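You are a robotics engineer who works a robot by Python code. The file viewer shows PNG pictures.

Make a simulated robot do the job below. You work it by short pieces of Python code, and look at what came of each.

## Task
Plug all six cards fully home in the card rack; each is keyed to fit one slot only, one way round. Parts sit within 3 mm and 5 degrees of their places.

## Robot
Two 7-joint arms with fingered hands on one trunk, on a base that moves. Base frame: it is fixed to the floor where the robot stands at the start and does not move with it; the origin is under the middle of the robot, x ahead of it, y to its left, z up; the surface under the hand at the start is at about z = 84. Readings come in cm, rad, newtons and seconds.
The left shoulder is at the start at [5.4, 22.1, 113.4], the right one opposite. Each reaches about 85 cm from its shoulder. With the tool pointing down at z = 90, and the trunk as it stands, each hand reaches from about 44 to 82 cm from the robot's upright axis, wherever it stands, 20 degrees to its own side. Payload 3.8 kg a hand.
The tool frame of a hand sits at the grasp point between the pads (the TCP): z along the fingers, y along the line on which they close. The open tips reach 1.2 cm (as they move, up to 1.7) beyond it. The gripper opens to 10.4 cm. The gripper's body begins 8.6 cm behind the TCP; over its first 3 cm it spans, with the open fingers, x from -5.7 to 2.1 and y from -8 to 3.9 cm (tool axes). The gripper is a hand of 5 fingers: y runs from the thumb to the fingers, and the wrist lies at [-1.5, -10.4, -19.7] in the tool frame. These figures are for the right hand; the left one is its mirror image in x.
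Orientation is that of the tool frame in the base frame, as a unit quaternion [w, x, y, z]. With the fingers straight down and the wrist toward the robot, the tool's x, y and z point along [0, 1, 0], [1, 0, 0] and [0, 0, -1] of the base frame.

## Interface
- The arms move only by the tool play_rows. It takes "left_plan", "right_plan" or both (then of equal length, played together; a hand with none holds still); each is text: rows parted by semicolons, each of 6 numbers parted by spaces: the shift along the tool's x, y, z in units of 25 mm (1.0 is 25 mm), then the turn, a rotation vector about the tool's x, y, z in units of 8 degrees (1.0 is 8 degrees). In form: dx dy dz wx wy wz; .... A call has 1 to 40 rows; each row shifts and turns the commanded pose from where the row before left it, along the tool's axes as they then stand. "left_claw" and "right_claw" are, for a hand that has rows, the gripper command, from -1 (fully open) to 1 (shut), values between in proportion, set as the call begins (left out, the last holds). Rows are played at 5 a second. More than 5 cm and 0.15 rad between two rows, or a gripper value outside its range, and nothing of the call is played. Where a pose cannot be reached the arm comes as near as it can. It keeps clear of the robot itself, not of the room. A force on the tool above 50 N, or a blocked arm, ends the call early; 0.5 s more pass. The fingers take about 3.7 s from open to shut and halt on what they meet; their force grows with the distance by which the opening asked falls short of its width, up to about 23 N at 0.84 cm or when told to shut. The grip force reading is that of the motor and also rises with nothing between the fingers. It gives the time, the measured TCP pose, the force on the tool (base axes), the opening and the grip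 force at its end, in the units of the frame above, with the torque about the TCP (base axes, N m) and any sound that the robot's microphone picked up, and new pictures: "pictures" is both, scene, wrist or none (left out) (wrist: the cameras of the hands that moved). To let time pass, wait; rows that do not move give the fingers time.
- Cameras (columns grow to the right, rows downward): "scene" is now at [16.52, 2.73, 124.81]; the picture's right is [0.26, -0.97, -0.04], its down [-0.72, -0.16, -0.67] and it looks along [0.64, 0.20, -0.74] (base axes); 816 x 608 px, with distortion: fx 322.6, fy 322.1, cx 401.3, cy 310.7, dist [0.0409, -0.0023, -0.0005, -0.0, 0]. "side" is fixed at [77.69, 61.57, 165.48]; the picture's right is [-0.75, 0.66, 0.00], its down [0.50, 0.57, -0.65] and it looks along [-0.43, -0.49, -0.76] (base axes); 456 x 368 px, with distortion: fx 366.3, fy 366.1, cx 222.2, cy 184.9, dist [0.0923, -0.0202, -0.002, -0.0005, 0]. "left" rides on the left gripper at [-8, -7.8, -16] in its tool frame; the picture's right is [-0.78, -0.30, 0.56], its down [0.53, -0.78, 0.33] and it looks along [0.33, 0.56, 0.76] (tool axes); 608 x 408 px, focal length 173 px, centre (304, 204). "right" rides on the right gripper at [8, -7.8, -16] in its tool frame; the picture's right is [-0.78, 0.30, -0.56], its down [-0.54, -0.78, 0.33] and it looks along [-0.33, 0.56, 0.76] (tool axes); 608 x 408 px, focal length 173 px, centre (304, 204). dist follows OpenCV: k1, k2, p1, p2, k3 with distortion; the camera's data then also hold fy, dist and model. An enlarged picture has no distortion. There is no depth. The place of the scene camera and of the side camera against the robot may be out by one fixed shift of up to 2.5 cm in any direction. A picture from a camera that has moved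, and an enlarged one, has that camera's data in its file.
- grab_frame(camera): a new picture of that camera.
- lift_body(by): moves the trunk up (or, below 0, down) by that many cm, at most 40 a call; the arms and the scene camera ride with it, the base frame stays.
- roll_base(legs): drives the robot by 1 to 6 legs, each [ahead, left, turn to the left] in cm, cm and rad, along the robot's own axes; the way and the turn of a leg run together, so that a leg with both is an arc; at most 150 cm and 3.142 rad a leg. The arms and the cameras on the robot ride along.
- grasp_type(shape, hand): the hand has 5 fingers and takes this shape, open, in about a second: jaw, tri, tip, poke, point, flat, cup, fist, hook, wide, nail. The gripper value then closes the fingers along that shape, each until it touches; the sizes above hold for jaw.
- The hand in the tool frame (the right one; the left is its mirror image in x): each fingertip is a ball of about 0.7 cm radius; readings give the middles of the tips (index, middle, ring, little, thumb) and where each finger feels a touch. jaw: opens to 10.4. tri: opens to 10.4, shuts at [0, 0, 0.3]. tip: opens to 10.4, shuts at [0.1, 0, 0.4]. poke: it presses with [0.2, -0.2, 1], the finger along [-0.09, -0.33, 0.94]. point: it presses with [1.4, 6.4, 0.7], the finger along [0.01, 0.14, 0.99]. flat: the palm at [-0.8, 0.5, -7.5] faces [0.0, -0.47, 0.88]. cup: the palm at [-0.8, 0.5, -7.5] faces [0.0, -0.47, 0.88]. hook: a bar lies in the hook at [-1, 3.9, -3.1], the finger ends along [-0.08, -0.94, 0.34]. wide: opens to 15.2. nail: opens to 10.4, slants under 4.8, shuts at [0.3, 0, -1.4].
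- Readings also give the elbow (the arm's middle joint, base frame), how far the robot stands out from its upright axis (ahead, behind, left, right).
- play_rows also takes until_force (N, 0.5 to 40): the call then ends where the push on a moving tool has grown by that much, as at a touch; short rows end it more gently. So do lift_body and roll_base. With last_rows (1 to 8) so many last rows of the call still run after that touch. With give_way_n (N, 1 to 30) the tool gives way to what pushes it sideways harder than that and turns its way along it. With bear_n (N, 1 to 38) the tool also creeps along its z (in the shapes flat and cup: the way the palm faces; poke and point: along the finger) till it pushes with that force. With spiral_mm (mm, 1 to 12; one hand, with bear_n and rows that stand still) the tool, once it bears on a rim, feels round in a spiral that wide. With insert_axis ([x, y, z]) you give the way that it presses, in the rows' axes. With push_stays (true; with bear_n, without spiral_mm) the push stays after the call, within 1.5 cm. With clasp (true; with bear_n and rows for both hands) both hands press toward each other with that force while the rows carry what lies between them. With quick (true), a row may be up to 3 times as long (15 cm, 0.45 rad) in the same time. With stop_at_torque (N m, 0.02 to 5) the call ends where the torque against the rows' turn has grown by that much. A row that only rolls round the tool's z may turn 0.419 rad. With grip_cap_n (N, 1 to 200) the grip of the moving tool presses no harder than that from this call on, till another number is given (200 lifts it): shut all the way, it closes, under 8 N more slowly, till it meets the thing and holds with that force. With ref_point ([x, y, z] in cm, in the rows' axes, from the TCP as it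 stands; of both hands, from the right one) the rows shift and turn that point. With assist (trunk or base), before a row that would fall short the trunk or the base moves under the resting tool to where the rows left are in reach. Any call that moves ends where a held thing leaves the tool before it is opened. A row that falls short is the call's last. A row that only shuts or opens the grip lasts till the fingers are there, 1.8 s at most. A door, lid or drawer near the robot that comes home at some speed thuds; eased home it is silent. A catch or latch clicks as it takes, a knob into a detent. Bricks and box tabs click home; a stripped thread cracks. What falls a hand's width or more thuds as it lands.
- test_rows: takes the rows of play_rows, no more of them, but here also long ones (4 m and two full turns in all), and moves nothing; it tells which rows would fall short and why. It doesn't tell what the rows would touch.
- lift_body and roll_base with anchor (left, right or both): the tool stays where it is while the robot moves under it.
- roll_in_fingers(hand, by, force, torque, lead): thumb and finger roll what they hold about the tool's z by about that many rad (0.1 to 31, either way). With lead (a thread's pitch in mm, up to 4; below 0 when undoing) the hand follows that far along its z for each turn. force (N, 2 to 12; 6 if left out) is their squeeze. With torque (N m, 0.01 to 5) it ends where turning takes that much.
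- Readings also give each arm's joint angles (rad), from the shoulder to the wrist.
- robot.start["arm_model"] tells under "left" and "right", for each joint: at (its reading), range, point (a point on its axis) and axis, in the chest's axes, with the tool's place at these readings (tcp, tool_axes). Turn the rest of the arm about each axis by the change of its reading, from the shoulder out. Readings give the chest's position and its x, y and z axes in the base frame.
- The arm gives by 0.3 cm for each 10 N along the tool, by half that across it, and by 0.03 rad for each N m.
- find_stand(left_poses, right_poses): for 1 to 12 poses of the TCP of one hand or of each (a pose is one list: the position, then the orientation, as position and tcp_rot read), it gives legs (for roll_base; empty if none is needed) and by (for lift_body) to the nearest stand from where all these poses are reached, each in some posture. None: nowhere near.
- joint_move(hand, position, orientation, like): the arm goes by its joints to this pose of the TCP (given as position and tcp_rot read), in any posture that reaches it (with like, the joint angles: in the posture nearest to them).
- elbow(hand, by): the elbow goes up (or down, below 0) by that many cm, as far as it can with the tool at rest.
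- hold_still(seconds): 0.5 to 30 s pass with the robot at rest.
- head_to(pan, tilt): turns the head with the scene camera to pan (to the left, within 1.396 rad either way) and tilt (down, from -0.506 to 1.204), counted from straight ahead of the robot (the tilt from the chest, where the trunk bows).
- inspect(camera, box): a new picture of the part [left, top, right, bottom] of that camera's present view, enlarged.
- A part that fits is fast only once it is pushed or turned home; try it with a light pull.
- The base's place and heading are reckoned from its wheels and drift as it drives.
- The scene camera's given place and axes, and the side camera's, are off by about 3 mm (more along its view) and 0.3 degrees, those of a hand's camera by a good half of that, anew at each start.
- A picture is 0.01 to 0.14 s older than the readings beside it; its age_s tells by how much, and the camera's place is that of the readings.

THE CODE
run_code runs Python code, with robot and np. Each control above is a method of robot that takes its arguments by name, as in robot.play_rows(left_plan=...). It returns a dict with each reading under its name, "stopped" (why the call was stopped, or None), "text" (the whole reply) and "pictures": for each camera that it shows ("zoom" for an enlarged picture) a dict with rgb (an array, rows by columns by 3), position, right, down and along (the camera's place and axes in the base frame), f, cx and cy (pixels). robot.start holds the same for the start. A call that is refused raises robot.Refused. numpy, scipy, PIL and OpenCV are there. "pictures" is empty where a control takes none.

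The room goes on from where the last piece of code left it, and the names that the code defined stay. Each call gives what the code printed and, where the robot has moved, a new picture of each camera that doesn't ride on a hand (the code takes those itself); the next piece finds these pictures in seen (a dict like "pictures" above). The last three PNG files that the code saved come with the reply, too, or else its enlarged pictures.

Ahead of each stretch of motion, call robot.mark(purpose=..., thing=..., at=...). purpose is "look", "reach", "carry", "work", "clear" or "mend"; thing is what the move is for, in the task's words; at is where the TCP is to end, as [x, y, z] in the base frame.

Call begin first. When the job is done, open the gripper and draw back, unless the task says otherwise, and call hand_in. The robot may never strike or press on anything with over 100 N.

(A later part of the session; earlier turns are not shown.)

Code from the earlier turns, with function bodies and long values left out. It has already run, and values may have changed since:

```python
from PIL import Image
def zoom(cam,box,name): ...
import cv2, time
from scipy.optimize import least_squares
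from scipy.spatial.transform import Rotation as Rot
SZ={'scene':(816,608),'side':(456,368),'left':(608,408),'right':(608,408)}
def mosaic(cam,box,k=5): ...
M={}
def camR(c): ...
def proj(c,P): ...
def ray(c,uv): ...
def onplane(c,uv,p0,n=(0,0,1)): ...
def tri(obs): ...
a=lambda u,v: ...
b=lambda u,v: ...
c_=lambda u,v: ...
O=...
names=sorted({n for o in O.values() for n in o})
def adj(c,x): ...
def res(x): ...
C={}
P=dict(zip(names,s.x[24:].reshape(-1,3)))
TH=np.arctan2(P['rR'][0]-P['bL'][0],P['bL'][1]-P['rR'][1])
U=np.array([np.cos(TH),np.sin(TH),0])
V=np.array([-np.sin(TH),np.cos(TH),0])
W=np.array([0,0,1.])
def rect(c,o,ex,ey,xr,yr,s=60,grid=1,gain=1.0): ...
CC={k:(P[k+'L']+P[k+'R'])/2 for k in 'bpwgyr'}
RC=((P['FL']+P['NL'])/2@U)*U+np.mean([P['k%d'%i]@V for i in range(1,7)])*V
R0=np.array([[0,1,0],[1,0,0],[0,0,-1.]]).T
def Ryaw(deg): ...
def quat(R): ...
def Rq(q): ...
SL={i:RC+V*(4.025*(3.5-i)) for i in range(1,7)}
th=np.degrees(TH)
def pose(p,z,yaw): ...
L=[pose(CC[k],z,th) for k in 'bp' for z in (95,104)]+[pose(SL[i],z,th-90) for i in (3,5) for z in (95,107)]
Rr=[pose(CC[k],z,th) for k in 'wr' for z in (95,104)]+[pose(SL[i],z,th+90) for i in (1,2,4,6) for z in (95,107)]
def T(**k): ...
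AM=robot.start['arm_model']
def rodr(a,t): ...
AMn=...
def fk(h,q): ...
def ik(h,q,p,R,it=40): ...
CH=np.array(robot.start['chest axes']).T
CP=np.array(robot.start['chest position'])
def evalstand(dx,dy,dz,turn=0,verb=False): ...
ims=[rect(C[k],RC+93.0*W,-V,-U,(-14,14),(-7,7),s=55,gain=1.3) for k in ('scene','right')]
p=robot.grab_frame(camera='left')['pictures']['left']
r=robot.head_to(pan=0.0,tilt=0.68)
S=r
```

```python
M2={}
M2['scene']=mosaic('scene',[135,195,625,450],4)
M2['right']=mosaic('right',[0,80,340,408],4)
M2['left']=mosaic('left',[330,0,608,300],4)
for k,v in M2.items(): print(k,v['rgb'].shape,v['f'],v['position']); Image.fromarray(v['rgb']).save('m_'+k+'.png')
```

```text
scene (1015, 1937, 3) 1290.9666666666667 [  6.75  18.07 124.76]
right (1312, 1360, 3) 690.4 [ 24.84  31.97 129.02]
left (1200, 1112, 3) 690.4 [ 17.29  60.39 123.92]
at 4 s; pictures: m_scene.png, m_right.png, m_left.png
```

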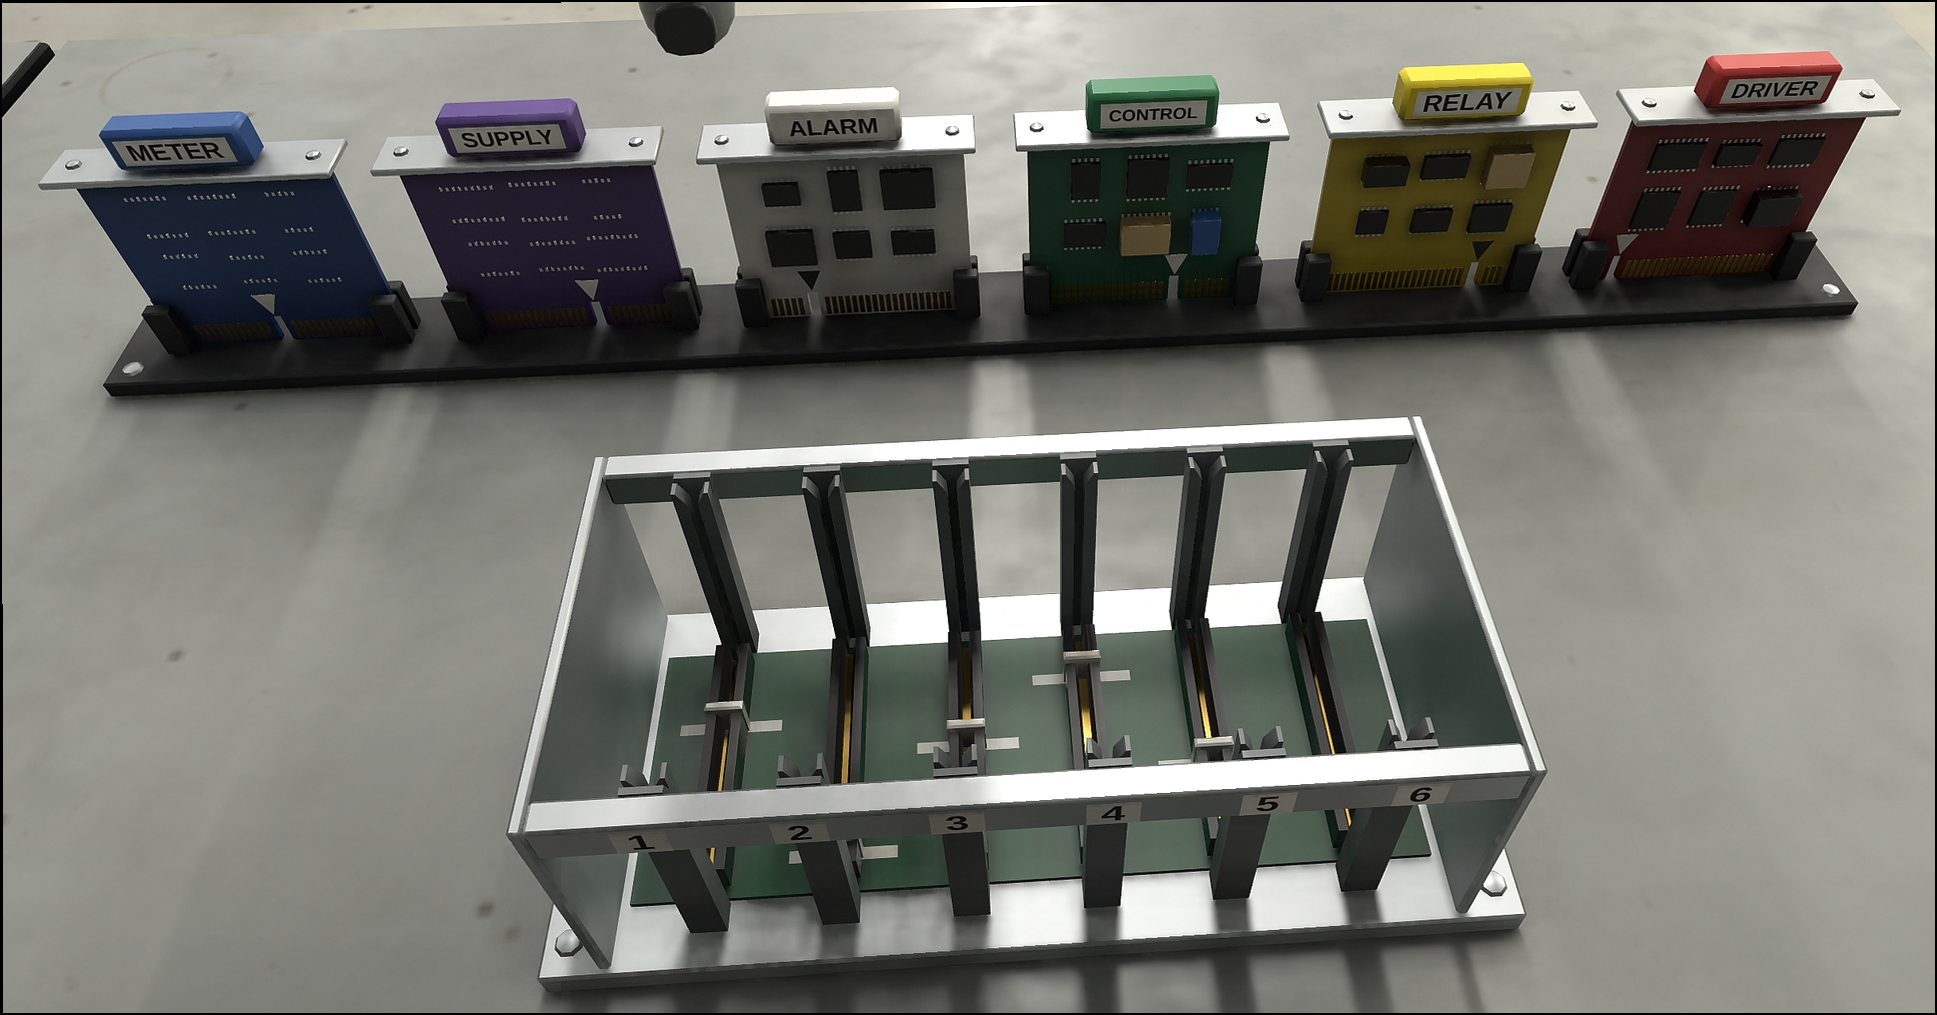

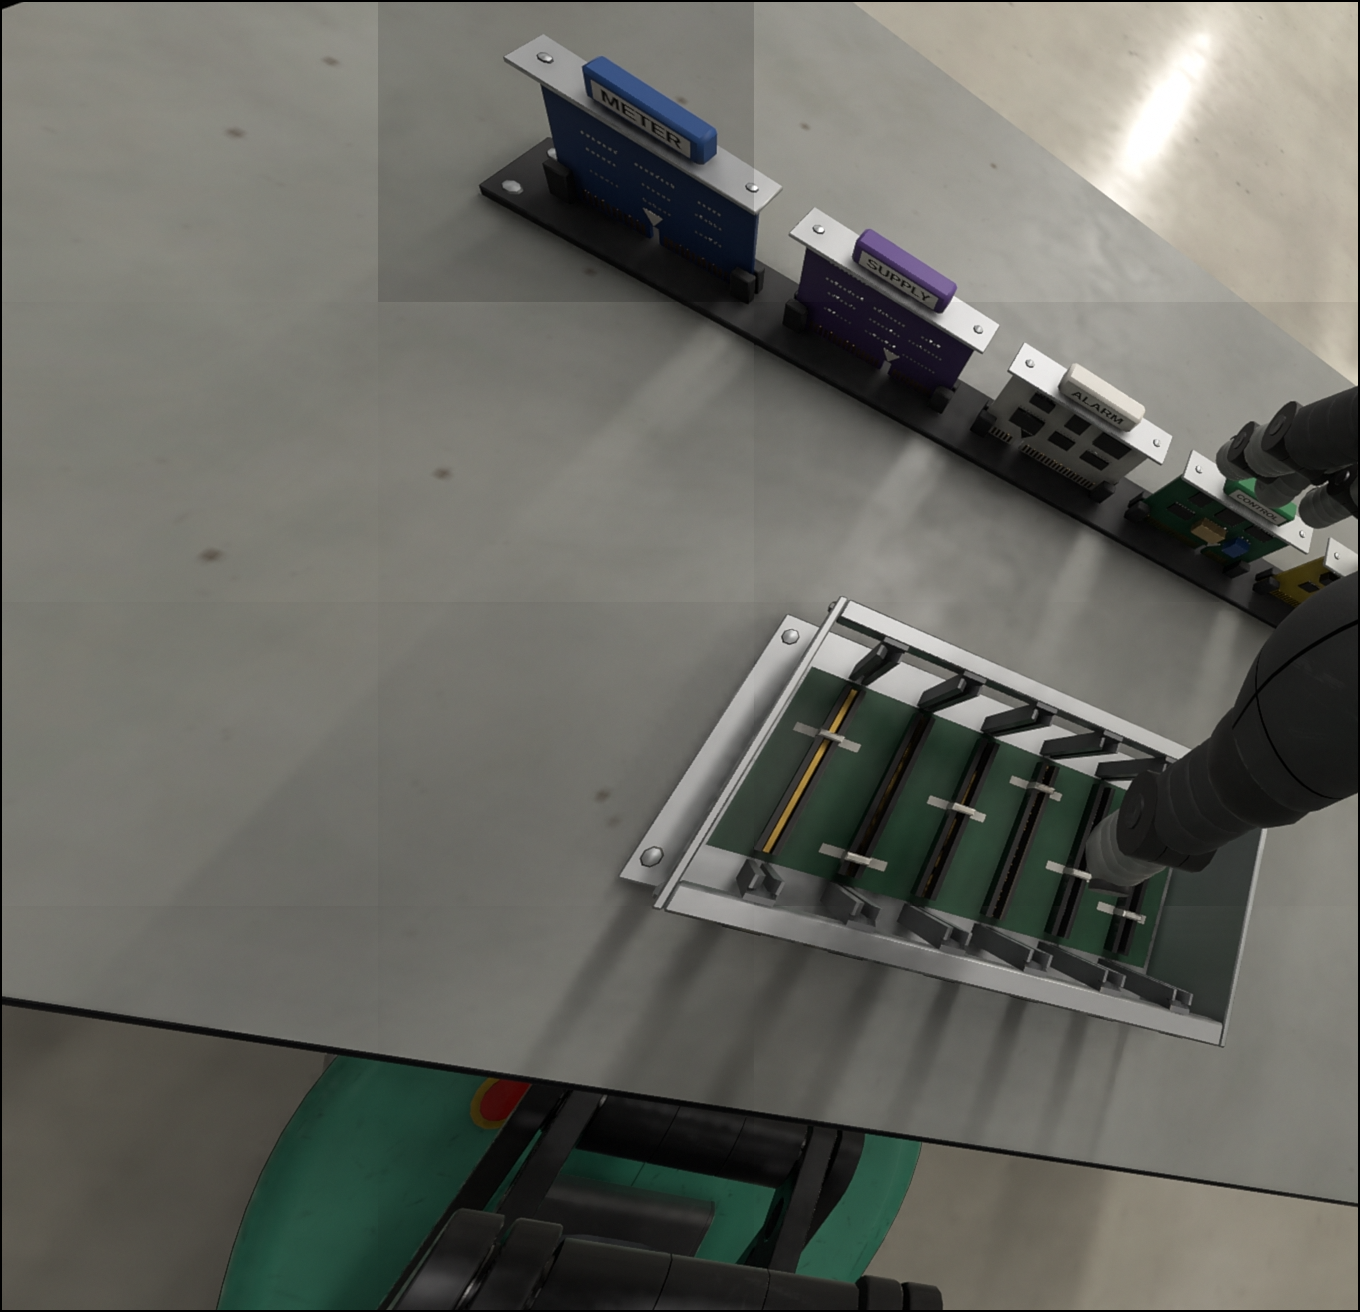

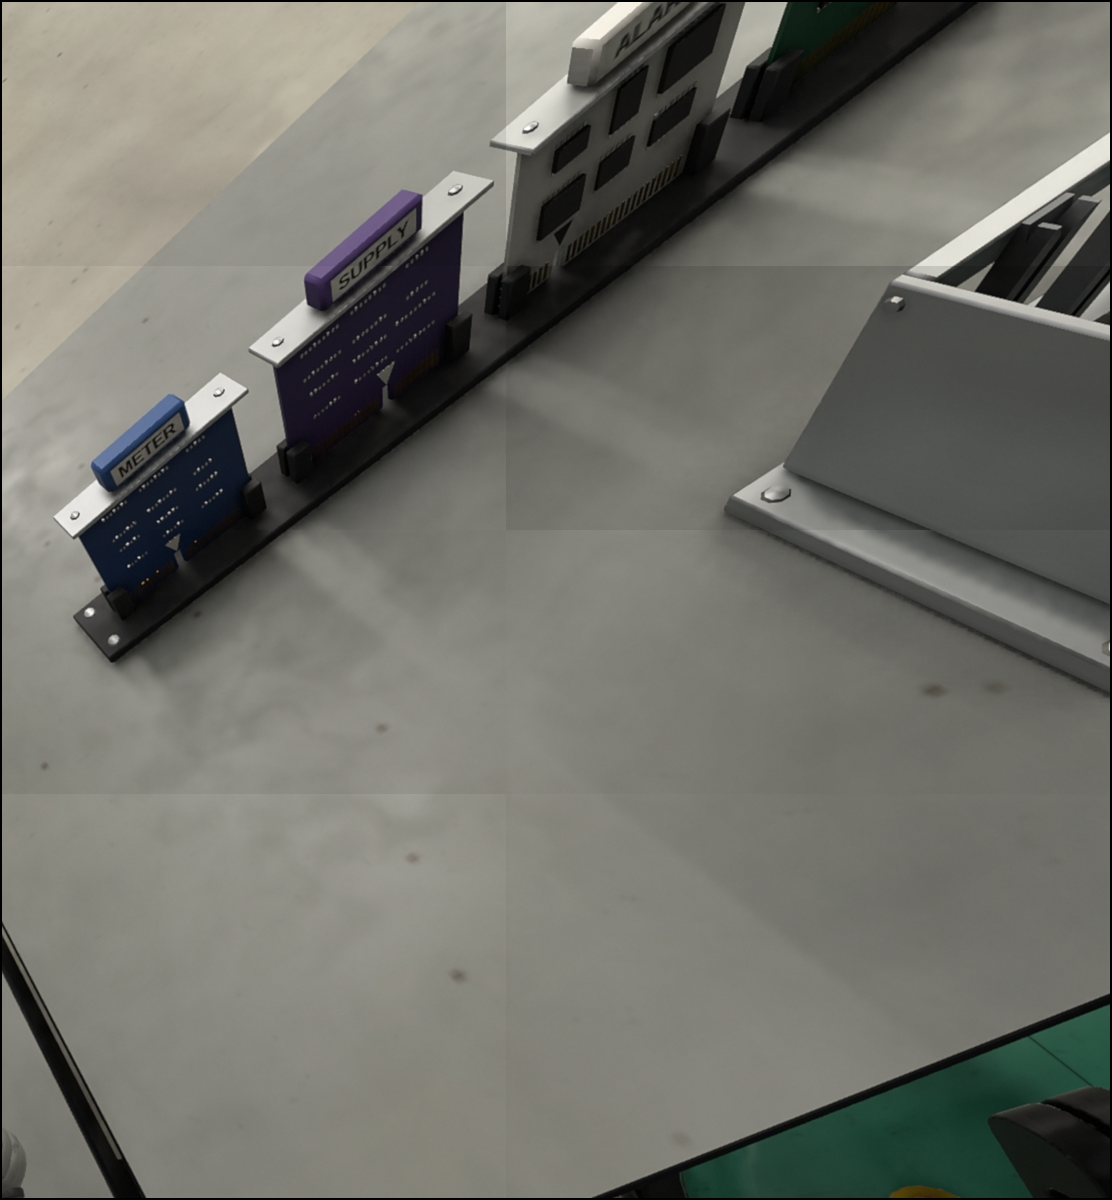

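```python
O2={'scene':dict(bL=(73,164),bR=(313,155),pL=(401,151),pR=(635.5,142.5),wL=(721,140),wR=(952,131),gL=(1036,127),gR=(1263,118),yL=(1345,115),yR=(1568,106),rL=(1649,102.5),rR=(1867,93.5),hNL=(133,369),k1=(724,706),k3=(966,722),k4=(1082,655),k5=(1214,741),s1=(783,720),s3=(1018,737),s4=(1128,670),NL=(568,943),spA=(176,656),spB=(485,909)),
'right':dict(bL=(545,57),bR=(752,187),pL=(818,229),pR=(978,329),wL=(1030,363),wR=(1157,442),gL=(1199,469),gR=(1302,534),yL=(1336,555),hNL=(512,186),FL=(790,636),NL=(651,856),k1=(831,737),k2=(858,859),k3=(964,809),k4=(1044,789),k6=(1134,915),s1=(861,744),s2=(887,861),s3=(986,814),s4=(1062,793),spA=(442,473),spB=(602,795)),
'left':dict(bL=(75,515),bR=(219,392),pL=(278,342),pR=(455,190),wL=(530,127),hNL=(114,639),FL=(776,493),spA=(381,728),spB=(934,690))}
VIEWS=[dict(c=M[k],cam=k,o=O[k],old=True) for k in O]+[dict(c=M2[k],cam=k,o=O2[k],old=False) for k in O2]
CAMS=['scene','right','left','side']
def corr(c,cam,G,xv=np.zeros(6),D=None):
    i=CAMS.index(cam);g=G[6*i:6*i+6]
    R=camR(c);p=np.array(c['position'],float)
    if cam in('left','right'): p=p+R@g[:3]
    else: p=p+g[:3]
    R=Rot.from_rotvec(xv[3:]).as_matrix()@R@Rot.from_rotvec(g[3:]).as_matrix();p=p+xv[:3]
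    if D is not None:
        Rz=Rot.from_euler('z',D[2]).as_matrix();R=Rz@R;p=Rz@p+[D[0],D[1],0]
    d=dict(c);d['position']=p;d['right'],d['down'],d['along']=R.T;return d
def BA(scale_prior=True):
    global P,G,XV,D
    nv=len(VIEWS)
    def un(x): return x[:24],x[24:27],x[27:27+6*nv].reshape(-1,6),dict(zip(names,x[27+6*nv:].reshape(-1,3)))
    def res(x):
        G,D,XV,P=un(x);r=[]
        for v,xv in zip(VIEWS,XV):
            c=corr(v['c'],v['cam'],G,xv,D if v['old'] else None);ns=list(v['o'])
            r+=list((proj(c,np.array([P[n] for n in ns]))-np.array([v['o'][n] for n in ns])).ravel()/0.7)
            r+=list(xv[:3]/(0.1 if v['cam']=='scene' else 0.08))+list(xv[3:]/np.radians(0.08))
        for i,k in enumerate(CAMS):
            sp,sr=(1.5,0.3) if k in('scene','side') else (0.17,0.17)
            r+=list(G[6*i:6*i+3]/sp)+list(G[6*i+3:6*i+6]/np.radians(sr))
        r+=list(D/[0.3,0.3,0.005])
        zs=np.array([P[a+b][2] for a in 'bpwgyr' for b in 'LR']);r+=list((zs-zs.mean())/0.01)
        zs=np.array([P['s%d'%i][2] for i in range(1,7)]);r+=list((zs-zs.mean())/0.02)
        if scale_prior: r.append((np.linalg.norm(P['bL']-P['rR'])-(63+9.2))/0.1)
        return np.array(r)
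    s=least_squares(res,np.r_[np.zeros(27+6*nv),np.array([P[n] for n in names]).ravel()])
    G,D,XV,P=un(s.x)
    print('cost',s.cost,len(s.fun),'D',D,'len',np.linalg.norm(P['bL']-P['rR']))
    for i,k in enumerate(CAMS): print(k,G[6*i:6*i+3],np.degrees(G[6*i+3:6*i+6]))
    for v,xv in zip(VIEWS,XV):
        v['C']=corr(v['c'],v['cam'],G,xv,D if v['old'] else None);print('  ',v['cam'],xv[:3],np.degrees(xv[3:]))
BA(False);BA(True)
def model():
    global TH,U,V,CC,RC,SL,th
    TH=np.arctan2(P['rR'][0]-P['bL'][0],P['bL'][1]-P['rR'][1]);th=np.degrees(TH)
    U=np.array([np.cos(TH),np.sin(TH),0]);V=np.array([-np.sin(TH),np.cos(TH),0])
    CC={k:(P[k+'L']+P[k+'R'])/2 for k in 'bpwgyr'}
    KO={1:1.5,2:-3.3,3:.3,4:2.7,5:-.9,6:-2.1}
    e=np.array([P['k%d'%i]-KO[i]*U-4*(3.5-i)*V for i in KO]);RC=e.mean(0)*[1,1,0]
    SL={i:RC+V*4*(3.5-i) for i in KO}
    print(th,RC,'\n',e);print(CC);print(P['spA'],P['s1'])
model()
```

```text
cost 55.826557360102896 371 D [-0.003 -0.138 -0.003] len 72.67806057768591
scene [-0.253 -0.217 -1.121] [-0.018 -0.09   0.272]
right [-0.047 -0.123  0.161] [-0.093  0.16  -0.014]
left [ 0.012  0.06  -0.217] [ 0.049 -0.077  0.064]
side [ 0.262  0.254 -1.253] [-0.009 -0.231 -0.223]
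   scene [-0.064 -0.011 -0.012] [-0.002 -0.023 -0.006]
   right [ 0.002  0.007 -0.043] [-0.011  0.008  0.022]
   left [ 0.038 -0.01   0.015] [ 0.037 -0.037 -0.023]
   side [ 0.001  0.001 -0.004] [-0.001 -0.002  0.023]
   scene [0.063 0.01  0.007] [ 0.026  0.023 -0.005]
   right [0.035 0.004 0.019] [-0.024 -0.01  -0.043]
   left [-0.076 -0.     0.016] [-0.019  0.025  0.012]
cost 56.239050522697575 372 D [-0.059 -0.039 -0.003] len 72.21726099887059
scene [-0.159 -0.049 -1.101] [-0.017 -0.092  0.271]
right [-0.119 -0.144  0.133] [-0.092  0.155 -0.014]
left [ 0.056 -0.004 -0.241] [ 0.052 -0.073  0.063]
side [-0.036  0.045 -1.487] [-0.011 -0.23  -0.221]
   scene [-0.065 -0.011 -0.012] [-0.002 -0.023 -0.009]
   right [-0.001  0.02  -0.045] [-0.009  0.008  0.02 ]
   left [ 0.039 -0.016  0.018] [ 0.041 -0.037 -0.023]
   side [-0.     0.    -0.004] [-0.001 -0.002  0.023]
   scene [0.065 0.011 0.008] [ 0.026  0.023 -0.002]
   right [0.035 0.007 0.018] [-0.025 -0.01  -0.041]
   left [-0.072 -0.011  0.016] [-0.024  0.024  0.012]
3.2427236963389507 [28.391 18.842  0.   ] 
 [[28.362 18.828 86.533]
 [28.382 18.843 86.527]
 [28.398 18.834 86.563]
 [28.379 18.828 86.53 ]
 [28.405 18.857 86.521]
 [28.419 18.862 86.563]]
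{'b': array([49.634, 51.652, 93.988]), 'p': array([50.352, 39.068, 93.99 ]), 'w': array([50.987, 26.487, 93.992]), 'g': array([51.721, 13.907, 93.989]), 'y': array([52.462,  1.325, 93.99 ]), 'r': array([ 53.191, -11.262,  93.991])}
[33.173 50.129 83.882] [29.589 27.237 85.066]
at 4 s; pictures: none, as the robot has not moved
```

```python
CH=np.array(S['chest axes']).T;CP=np.array(S['chest position'])
def ikw(h,q,p,R,it=40): return ik(h,np.array(q,float),CH.T@(np.array(p)-CP),CH.T@R,it)
def fkw(h,q):
    p,R,pts,_=fk(h,q);return CH@p+CP,CH@R,pts@CH.T+CP
q0=np.array(S['right_joint angles'])
q=np.array([1.9,0.5,-1.7,1.5,1.3,-1.2,1.0])
for nm,p,z,y in [('g',CC['g'],106,0),('g',CC['g'],95,0),('1',SL[1],106,90),('1',SL[1],95,90),('r',CC['r'],95,0),('2',SL[2],95,90),('y',CC['y'],95,0),('4',SL[4],95,90),('w',CC['w'],95,0),('6',SL[6],106,90),('6',SL[6],95,90)]:
    q,e,mg,sv,pts=ikw('right',q,[p[0],p[1],z],Ryaw(th+y),15)
    if nm=='g' and z==106:q1=q.copy()
    print(nm,z,q,round(e,3),round(mg,2),round(sv,2),CH@pts[3]+CP)
for s_ in np.linspace(0,1,11):
    p,R,pts=fkw('right',q0+(q1-q0)*s_);print(p,'wrist',pts[5],'cam',p+R@[8,-7.8,-16])
```

```text
g 106 [ 1.988  0.454 -1.572  1.457  1.261 -1.337  0.987] 0.0 0.67 0.37 [ 21.858 -14.186 120.608]
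g 95 [ 1.779  0.487 -1.603  1.537  1.054 -1.23   1.092] 0.0 0.78 0.38 [ 22.421 -15.09  114.853]
1 106 [ 1.803  0.385 -1.297  1.809  1.829 -1.21  -0.181] 0.0 0.7 0.42 [ 23.242 -12.399 116.47 ]
1 95 [ 1.596  0.423 -1.405  1.887  1.615 -1.079 -0.204] 0.0 0.63 0.39 [ 22.921 -13.391 110.363]
r 95 [ 1.594  1.01  -1.358  1.551  1.187 -1.099  0.532] 0.0 0.91 0.36 [ 13.147 -27.222 111.712]
2 95 [ 1.542  0.547 -1.346  1.964  1.631 -1.121 -0.261] 0.0 0.55 0.41 [ 21.378 -16.775 109.276]
y 95 [ 1.607  0.788 -1.378  1.627  1.031 -1.223  0.825] 0.0 0.78 0.39 [ 17.81  -22.693 111.309]
4 95 [ 1.508  0.804 -1.299  2.071  1.745 -1.145 -0.424] 0.0 0.44 0.43 [ 17.2   -23.103 109.42 ]
w 95 [ 1.689  0.108 -1.481  1.266  0.929 -1.35   1.14 ] 0.0 0.51 0.34 [ 24.621  -4.274 112.59 ]
6 106 [ 1.645  0.973 -1.104  2.029  2.041 -1.389 -0.523] 0.0 0.48 0.47 [ 13.904 -26.684 113.269]
6 95 [ 1.413  1.036 -1.186  2.11   1.859 -1.212 -0.627] 0.0 0.4 0.46 [ 11.986 -27.758 109.204]
[ 32.559  24.052 113.066] wrist [ 22.135  22.584 132.805] cam [ 24.798  32.076 129.073]
[ 28.25   30.891 112.443] wrist [ 24.243  21.927 132.544] cam [ 27.153  32.036 131.893]
[ 25.08   36.802 116.221] wrist [ 26.335  21.174 132.178] cam [ 31.304  30.362 133.559]
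[ 25.429  40.678 122.915] wrist [ 28.401  20.324 131.709] cam [ 35.997  27.549 132.753]
[ 30.131  41.706 129.752] wrist [ 30.432  19.38  131.138] cam [ 39.45   24.562 129.478]
[ 38.142  39.694 133.904] wrist [ 32.419  18.343 130.467] cam [ 40.545  22.417 125.153]
[ 47.072  35.185 133.657] wrist [ 34.352  17.214 129.699] cam [ 39.611  21.657 121.734]
[ 54.23   29.267 128.966] wrist [ 36.223  15.996 128.836] cam [ 38.22   22.048 120.458]
[ 57.639  23.179 121.287] wrist [ 38.022  14.692 127.883] cam [ 38.131  22.727 121.085]
[ 56.601  17.907 112.882] wrist [ 39.742  13.304 126.844] cam [ 40.113  22.716 122.147]
[ 51.72   13.906 106.   ] wrist [ 41.374  11.835 125.723] cam [ 43.48   21.452 122.   ]
at 4 s; pictures: none, as the robot has not moved
```

```python
def show(r,h):
    print('t',r['t'],'stopped',r['stopped'])
    R=Rq(r[h+'_tcp_rot'])
    print(' pos',r[h+'_position'],'rot',np.degrees(Rot.from_matrix(R@R0.T).as_euler('zyx')),'F',r[h+'_contact_force'],'T',r[h+'_ft_torque'])
    print(' w',r[h+'_gripper_width'],'ff',r[h+'_finger_force'],'tips',r[h+'_fingertips'])
    print(' q',r[h+'_joint angles'],'chest',r['chest position'])
    known=('t:','left_','right_','trunk','robot x','stands','chest','head')
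    for l in r['text'].split('\n'):
        if not l.startswith(known) or 'touch' in l: print('  >',l)
robot.mark(purpose='reach',thing='CONTROL card',at=[51.7,13.9,95.2])
try:
    S=robot.joint_move(hand='right',position=[float(CC['g'][0]),float(CC['g'][1]),106.0],orientation=quat(Ryaw(th)),like=[float(x) for x in q1])
    show(S,'right')
    S=robot.grasp_type(shape='tri',hand='right');show(S,'right')
except robot.Refused as e: print('refused',e)
```

```text
t 8.0 stopped None
 pos [51.81, 13.97, 106.03] rot [ 3.162  0.    -0.   ] F [-0.6, -0.5, -0.5] T [0.0, 0.0, 0.0]
 w 10.36 ff 0.0 tips [[0.64, 5.75, 0.24], [-1.04, 5.87, 0.48], [-2.83, 6.06, -0.03], [-4.36, 5.75, -1.88], [-0.04, -5.92, 0.24]]
 q [1.936, 0.452, -1.506, 1.457, 1.213, -1.374, 0.974] chest [-8.64, 18.02, 114.09]
t 8.9 stopped None
 pos [51.85, 13.96, 106.06] rot [ 3.324 -0.005 -0.162] F [0.1, -0.7, -0.2] T [-0.01, 0.04, -0.03]
 w 10.22 ff 0.2 tips [[0.84, 5.8, 0.28], [-0.88, 5.93, 0.36], [-2.54, -0.7, -4.9], [-3.68, -1.01, -5.62], [-0.04, -5.92, 0.24]]
 q [1.937, 0.452, -1.506, 1.456, 1.211, -1.374, 0.972] chest [-8.62, 18.01, 114.09]
at 9 s; pictures: scene, side
```

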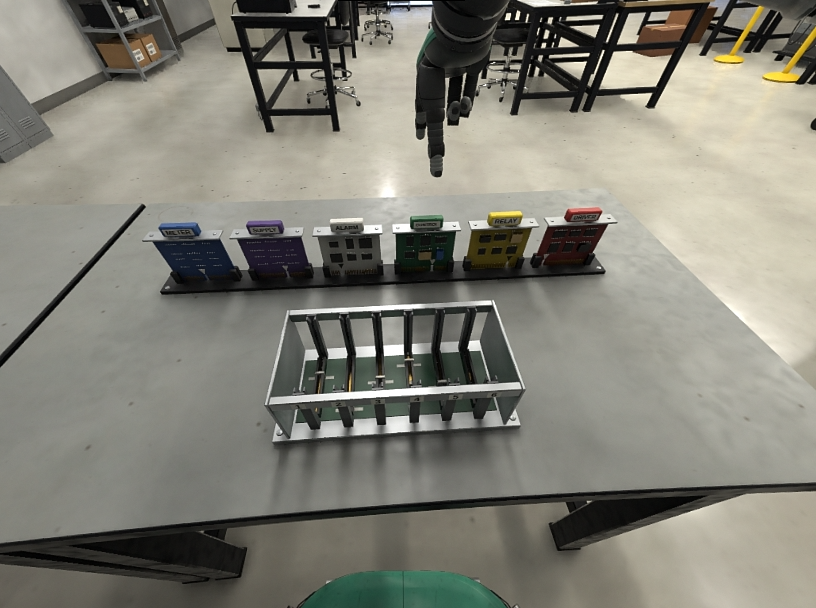

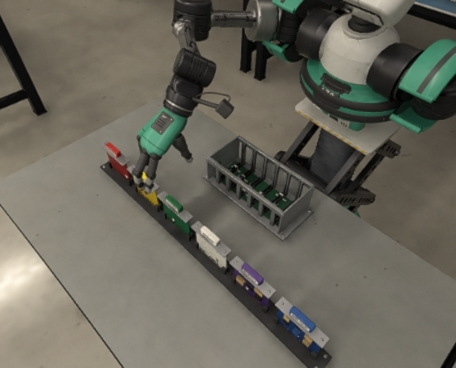

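```python
from scipy.spatial.transform import Slerp
CMD={'right':(np.array([CC['g'][0],CC['g'][1],106.0]),Ryaw(th)),'left':(np.array(S['left_position']),Rq(S['left_tcp_rot']))}
def meas(h): return np.array(S[h+'_position']),Rq(S[h+'_tcp_rot'])
def rows(h,poses):
    p,R=CMD[h];out=[]
    for p2,R2 in poses:
        d=R.T@(p2-p)/2.5;w=np.degrees(Rot.from_matrix(R.T@R2).as_rotvec())/8
        out.append(' '.join('%.4f'%x for x in np.r_[d,w]));p,R=p2,R2
    return '; '.join(out)
def ease(n):
    t=np.arange(1,n+1)/n;return 0.5*t+0.5*(3*t**2-2*t**3)
def line(h,p2,R2=None,n=5,start=None,e=True):
    p,R=start or CMD[h];R2=R if R2 is None else R2
    sl=Slerp([0,1],Rot.from_matrix([R,R2]))
    return [(p+(np.array(p2)-p)*s,sl(min(s,1)).as_matrix()) for s in (ease(n) if e else np.arange(1,n+1)/n)]
def claw(w): return float(np.clip(1-2*w/10.4,-1,1))
def play(plans,claws=None,quiet=False,**kw):
    global S
    a={}
    for h,ps in plans.items(): a[h+'_plan']=rows(h,ps)
    for h,c in (claws or {}).items(): a[h+'_claw']=c
    S=robot.play_rows(**a,**kw)
    for h,ps in plans.items():
        CMD[h]=ps[-1]
        if not quiet:
            show(S,h);p,R=meas(h)
            print(' meas-cmd',p-ps[-1][0],np.degrees(Rot.from_matrix(R@ps[-1][1].T).as_rotvec()))
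    return S
def at(p,z): return np.array([p[0],p[1],z])
Mr=mosaic('right',[0,130,340,408],3)
play({'right':line('right',at(CC['g'],98),n=12)},{'right':claw(3.4)})
Mr2=mosaic('right',[0,130,380,408],3)
Image.fromarray(Mr['rgb']).save('a.png');Image.fromarray(Mr2['rgb']).save('b.png')
```

```text
t 11.7 stopped None
 pos [51.68, 13.92, 97.93] rot [ 3.324 -0.005 -0.162] F [0.3, -0.4, 0.0] T [-0.01, 0.01, 0.0]
 w 3.51 ff 0.0 tips [[0.9, 2.36, 0.46], [-0.91, 2.41, 0.46], [-2.59, -0.77, -5.48], [-3.61, -0.74, -6.22], [0.09, -2.54, 0.3]]
 q [1.827, 0.482, -1.585, 1.529, 1.101, -1.265, 1.065] chest [-8.58, 18.02, 114.11]
  > right joints allow a turn about the tool's z of: [1.571, -1.745]
 meas-cmd [-0.041  0.013 -0.07 ] [-0.162 -0.005  0.081]
at 12 s; pictures: scene, side, a.png, b.png
```

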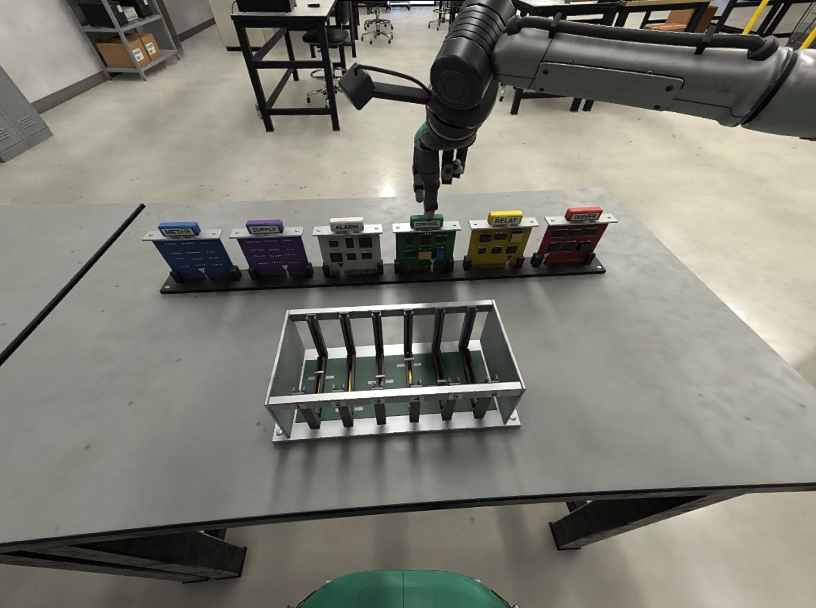

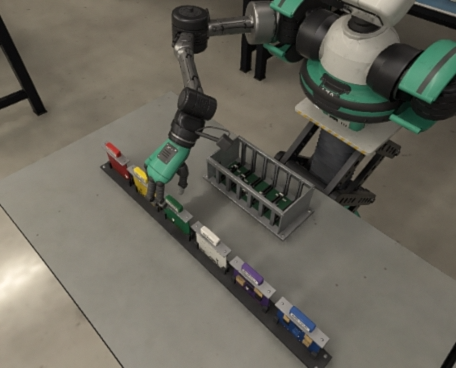

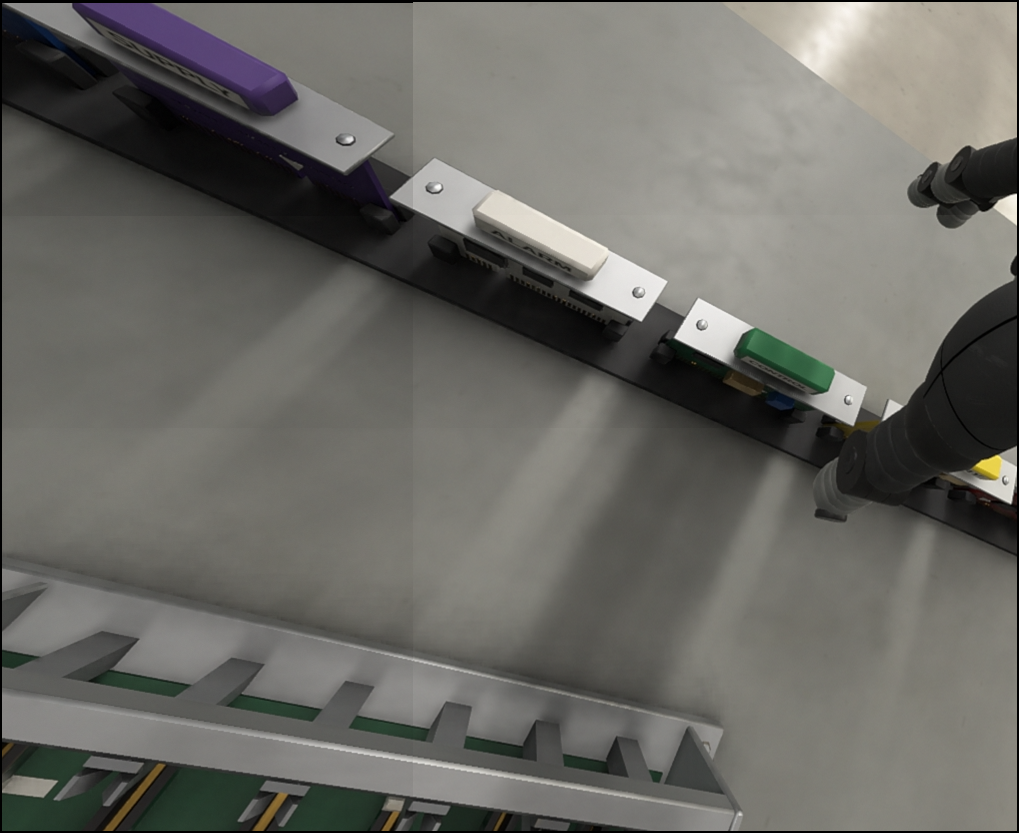

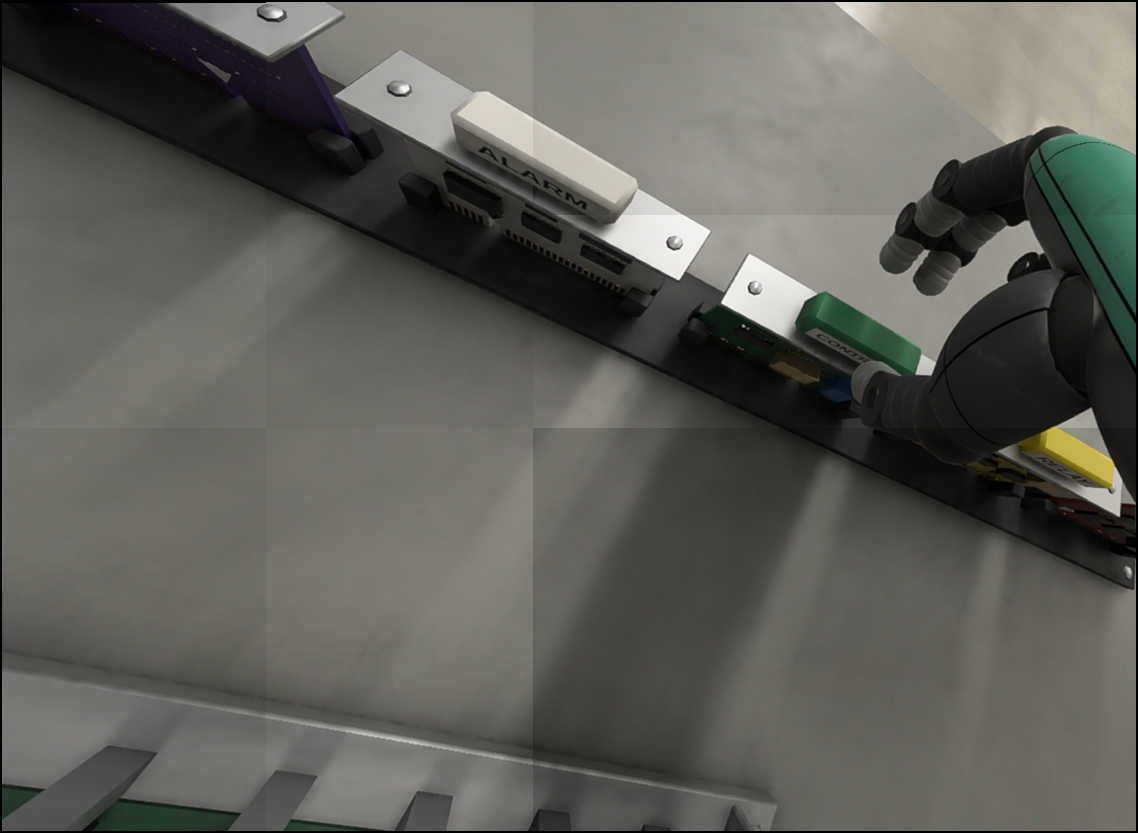

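```python
for c,o in ((Mr,dict(pR=(345,139),wL=(434,187),wR=(639,292),gL=(702,324),gR=(849,400),yR=(1005,480))),(Mr2,dict(pR=(271,13),wL=(399,88),wR=(675,242),gL=(755,288)))):
    cc=corr(c,'right',G)
    for n,uv in o.items(): print(n,onplane(cc,uv,P[n][2])-P[n])
    VIEWS.append(dict(c=c,cam='right',o=o,old=False))
def box(x,y,z):
    v=np.array([[a,b,c] for a in x for b in y for c in z])
    return [(v[i],v[j]) for i in range(8) for j in range(i+1,8) if bin(i^j).count('1')==1]
# card frame: origin top of the panel, x along the card, y across, z up
CARD=box((-5,5),(-.12,.12),(-9.35,-.2))+box((-5.6,5.6),(-1.2,1.2),(-.2,0))+box((-2.55,2.55),(-.6,.6),(0,1.8))
def draw(c,segs=(),balls=(),col=(255,0,0),up=1,gain=1.0,im=None):
    if im is None:
        im=c['rgb']
        if gain!=1: im=(255*(im/255.)**(1/gain)).astype(np.uint8)
        im=cv2.resize(im,None,fx=up,fy=up,interpolation=cv2.INTER_CUBIC)
    px=lambda p:tuple(int(round(x*16)) for x in (proj(c,p)+0.5)*up-0.5)
    for a,b in segs: cv2.line(im,px(a),px(b),col,1,cv2.LINE_AA,4)
    for p,r in balls: cv2.circle(im,px(p),int(16*up*r*c['f']/((p-c['position'])@c['along'])),(0,255,255),1,cv2.LINE_AA,4)
    return im
def xf(segs,p,R): return [(p+R@a,p+R@b) for a,b in segs]
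def look(cam,p,k=5):
    c=robot.grab_frame(camera=cam)['pictures'][cam]
    uv=proj(corr(c,cam,G),p);W_,H_=SZ[cam];w,h=W_/k,H_/k
    x0=np.clip(uv[0]-w/2,0,W_-w);y0=np.clip(uv[1]-h/2,0,H_-h)
    z=robot.inspect(camera=cam,box=[int(x0),int(y0),int(x0+w),int(y0+h)])['pictures']['zoom']
    z['cam']=cam
    c=corr(z,cam,G,D=D if cam=='side' else None);c['raw']=z;return c
def tips(h):
    p,R=meas(h);return [(p+R@np.array(t),0.7) for t in S[h+'_fingertips']]
Rh=np.array([V,-U,W]).T
for cam,fn,up in (('scene','a',1.5),('side','b',2.5),('right','c',2)):
    c=look(cam,at(CC['g'],96),5 if cam!='right' else 4)
    print(c['raw']['position'])
    Image.fromarray(draw(c,xf(CARD,CC['g']-0.1*W,Rh),tips('right'),up=up,gain=1.3)).save(fn+'.png')
```

```text
pR [-0.143 -0.045  0.   ]
wL [-0.122 -0.048  0.   ]
wR [-0.148 -0.057  0.   ]
gL [-0.114 -0.044  0.   ]
gR [-0.168 -0.103  0.   ]
yR [-0.189 -0.065  0.   ]
pR [-0.084  0.084  0.   ]
wL [-0.061  0.073  0.   ]
wR [-0.06   0.066  0.   ]
gL [-0.075  0.04   0.   ]
[  6.76  18.07 124.76]
[ 77.69  61.57 165.48]
[ 43.5   21.53 113.87]
at 12 s; pictures: a.png, b.png, c.png
```

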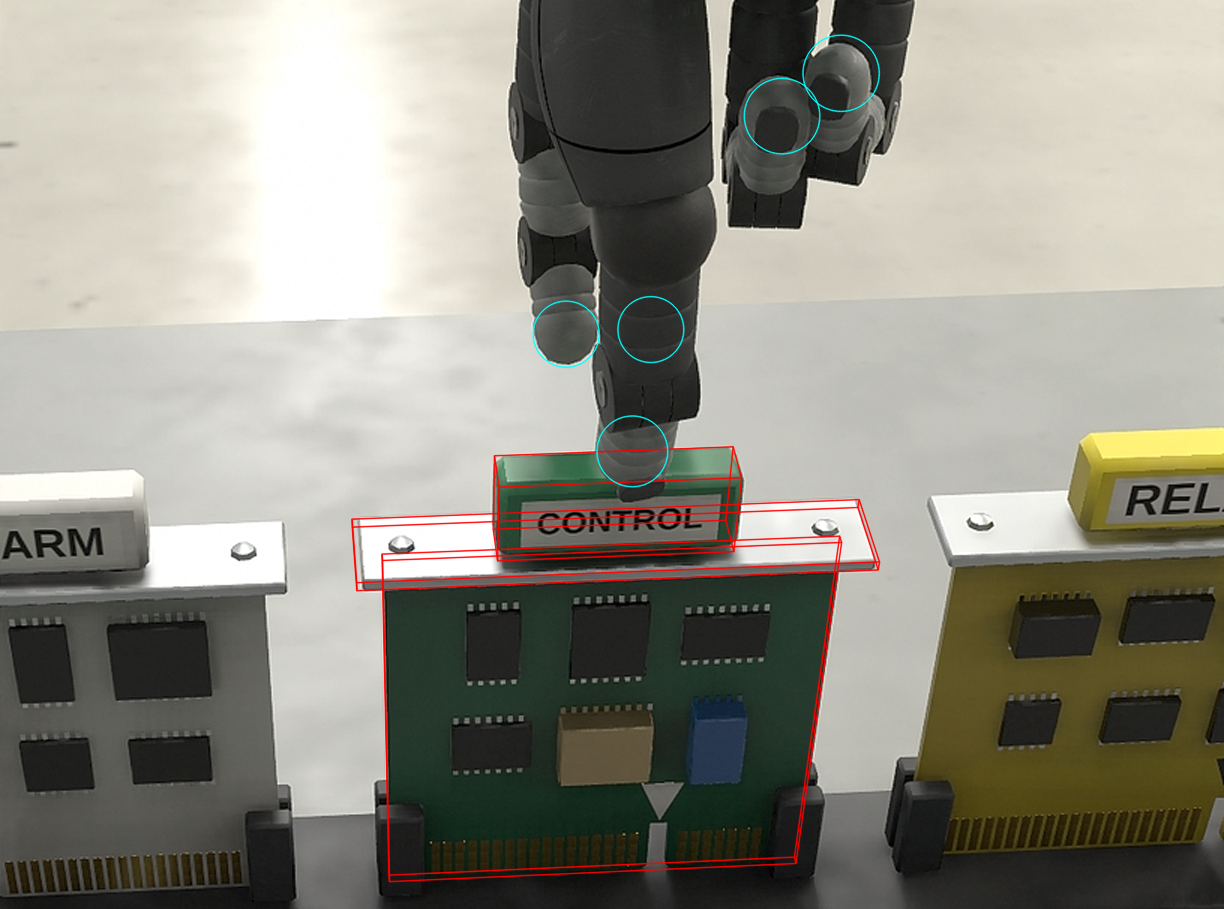

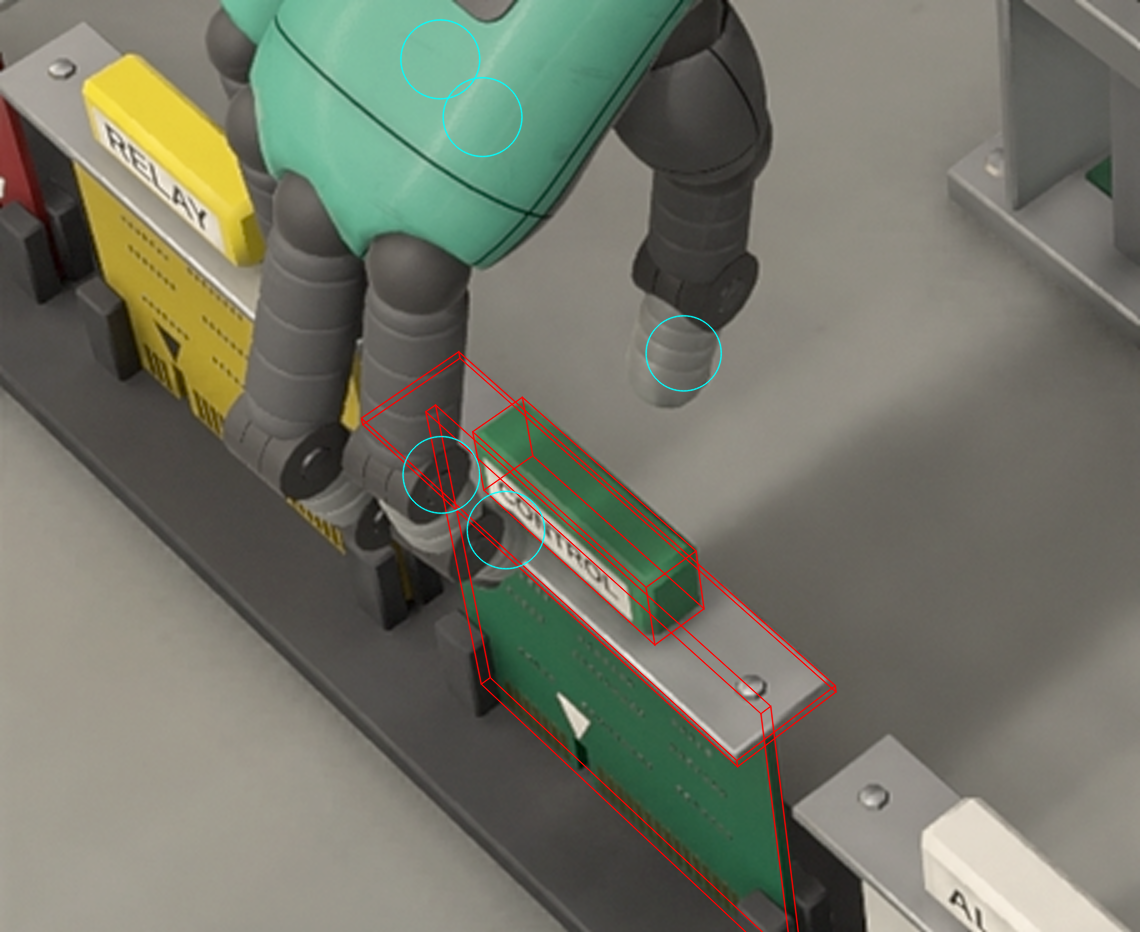

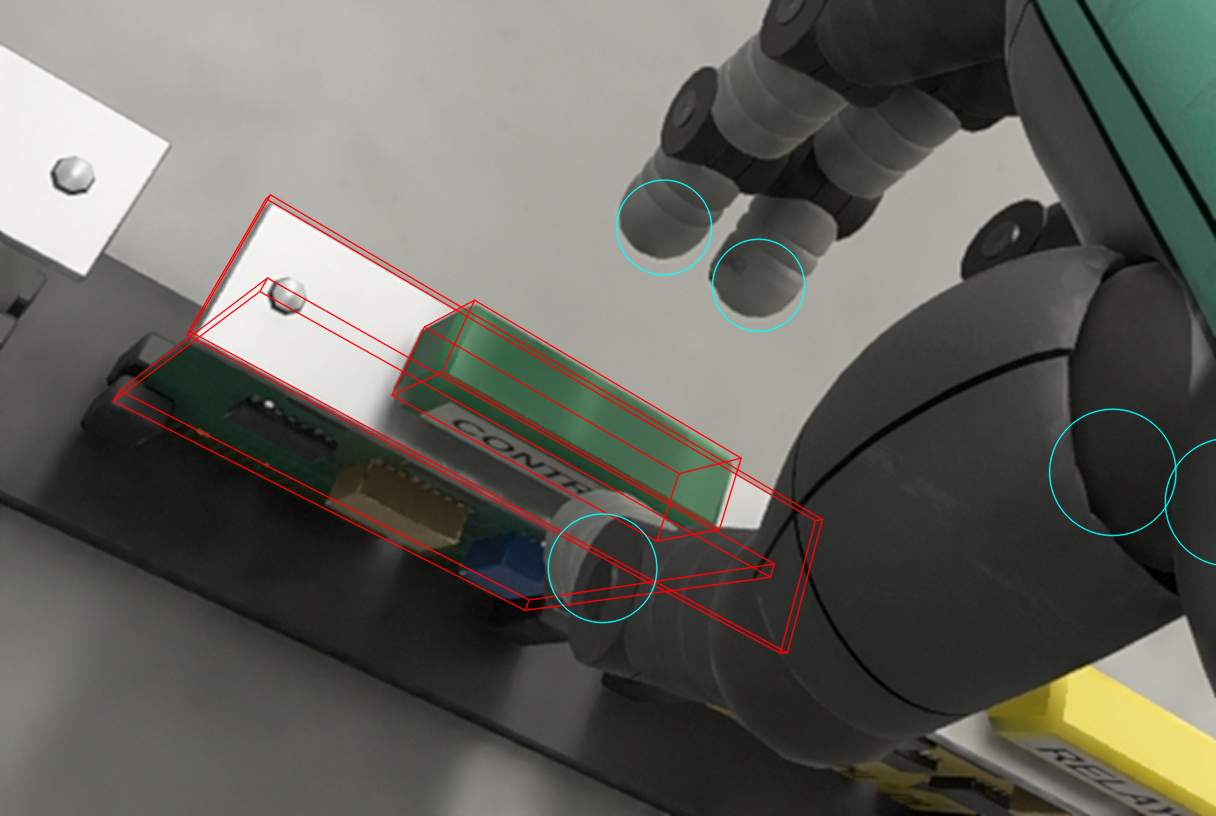

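```python
def hold(h,n): return [CMD[h]]*n
play({'right':line('right',at(CC['g']-0.08*U,95.25),n=6)},{'right':claw(2.4)},until_force=6)
if not S['stopped']:
    play({'right':hold('right',3)},{'right':1.0})
for cam,fn,up in (('scene','a',1.5),('side','b',2.5),('right','c',2)):
    c=look(cam,at(CC['g'],94),5 if cam!='right' else 4)
    Image.fromarray(draw(c,xf(CARD,CC['g']-0.1*W,Rh),tips('right'),up=up,gain=1.3)).save(fn+'.png')
```

```text
t 13.3 stopped None
 pos [51.71, 13.83, 95.25] rot [ 3.241 -0.083 -0.079] F [0.1, 0.5, 0.5] T [0.01, 0.04, -0.01]
 w 2.15 ff 0.1 tips [[0.92, 1.91, 0.34], [-0.96, 1.87, 0.4], [-2.59, -0.77, -5.48], [-3.7, -0.76, -6.07], [0.0, -2.03, 0.29]]
 q [1.784, 0.49, -1.602, 1.541, 1.056, -1.234, 1.089] chest [-8.58, 18.02, 114.11]
  > right joints allow a turn about the tool's z of: [1.571, -1.745]
 meas-cmd [ 0.069 -0.072  0.   ] [-0.079 -0.083 -0.002]
t 15.5 stopped None
 pos [51.69, 13.87, 95.29] rot [ 3.078 -0.254 -0.398] F [1.2, -0.6, -0.3] T [-0.05, -0.06, -0.15]
 w 0.68 ff 22.6 tips [[1.04, 1.13, 0.4], [-0.78, 1.01, 0.26], [-2.56, -0.58, -6.48], [-3.66, -0.65, -6.97], [0.04, -1.27, 0.24]]
 q [1.785, 0.489, -1.602, 1.545, 1.052, -1.239, 1.098] chest [-8.57, 18.0, 114.11]
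  > right_touch: [[1.47, 0.87, 1.02], [-0.82, 0.57, 0.3], -, -, [0.06, -0.77, 0.29]]
  > right joints allow a turn about the tool's z of: [1.571, -1.745]
 meas-cmd [ 0.049 -0.032  0.04 ] [-0.398 -0.254 -0.164]
at 16 s; pictures: scene, side, a.png, b.png, c.png
```

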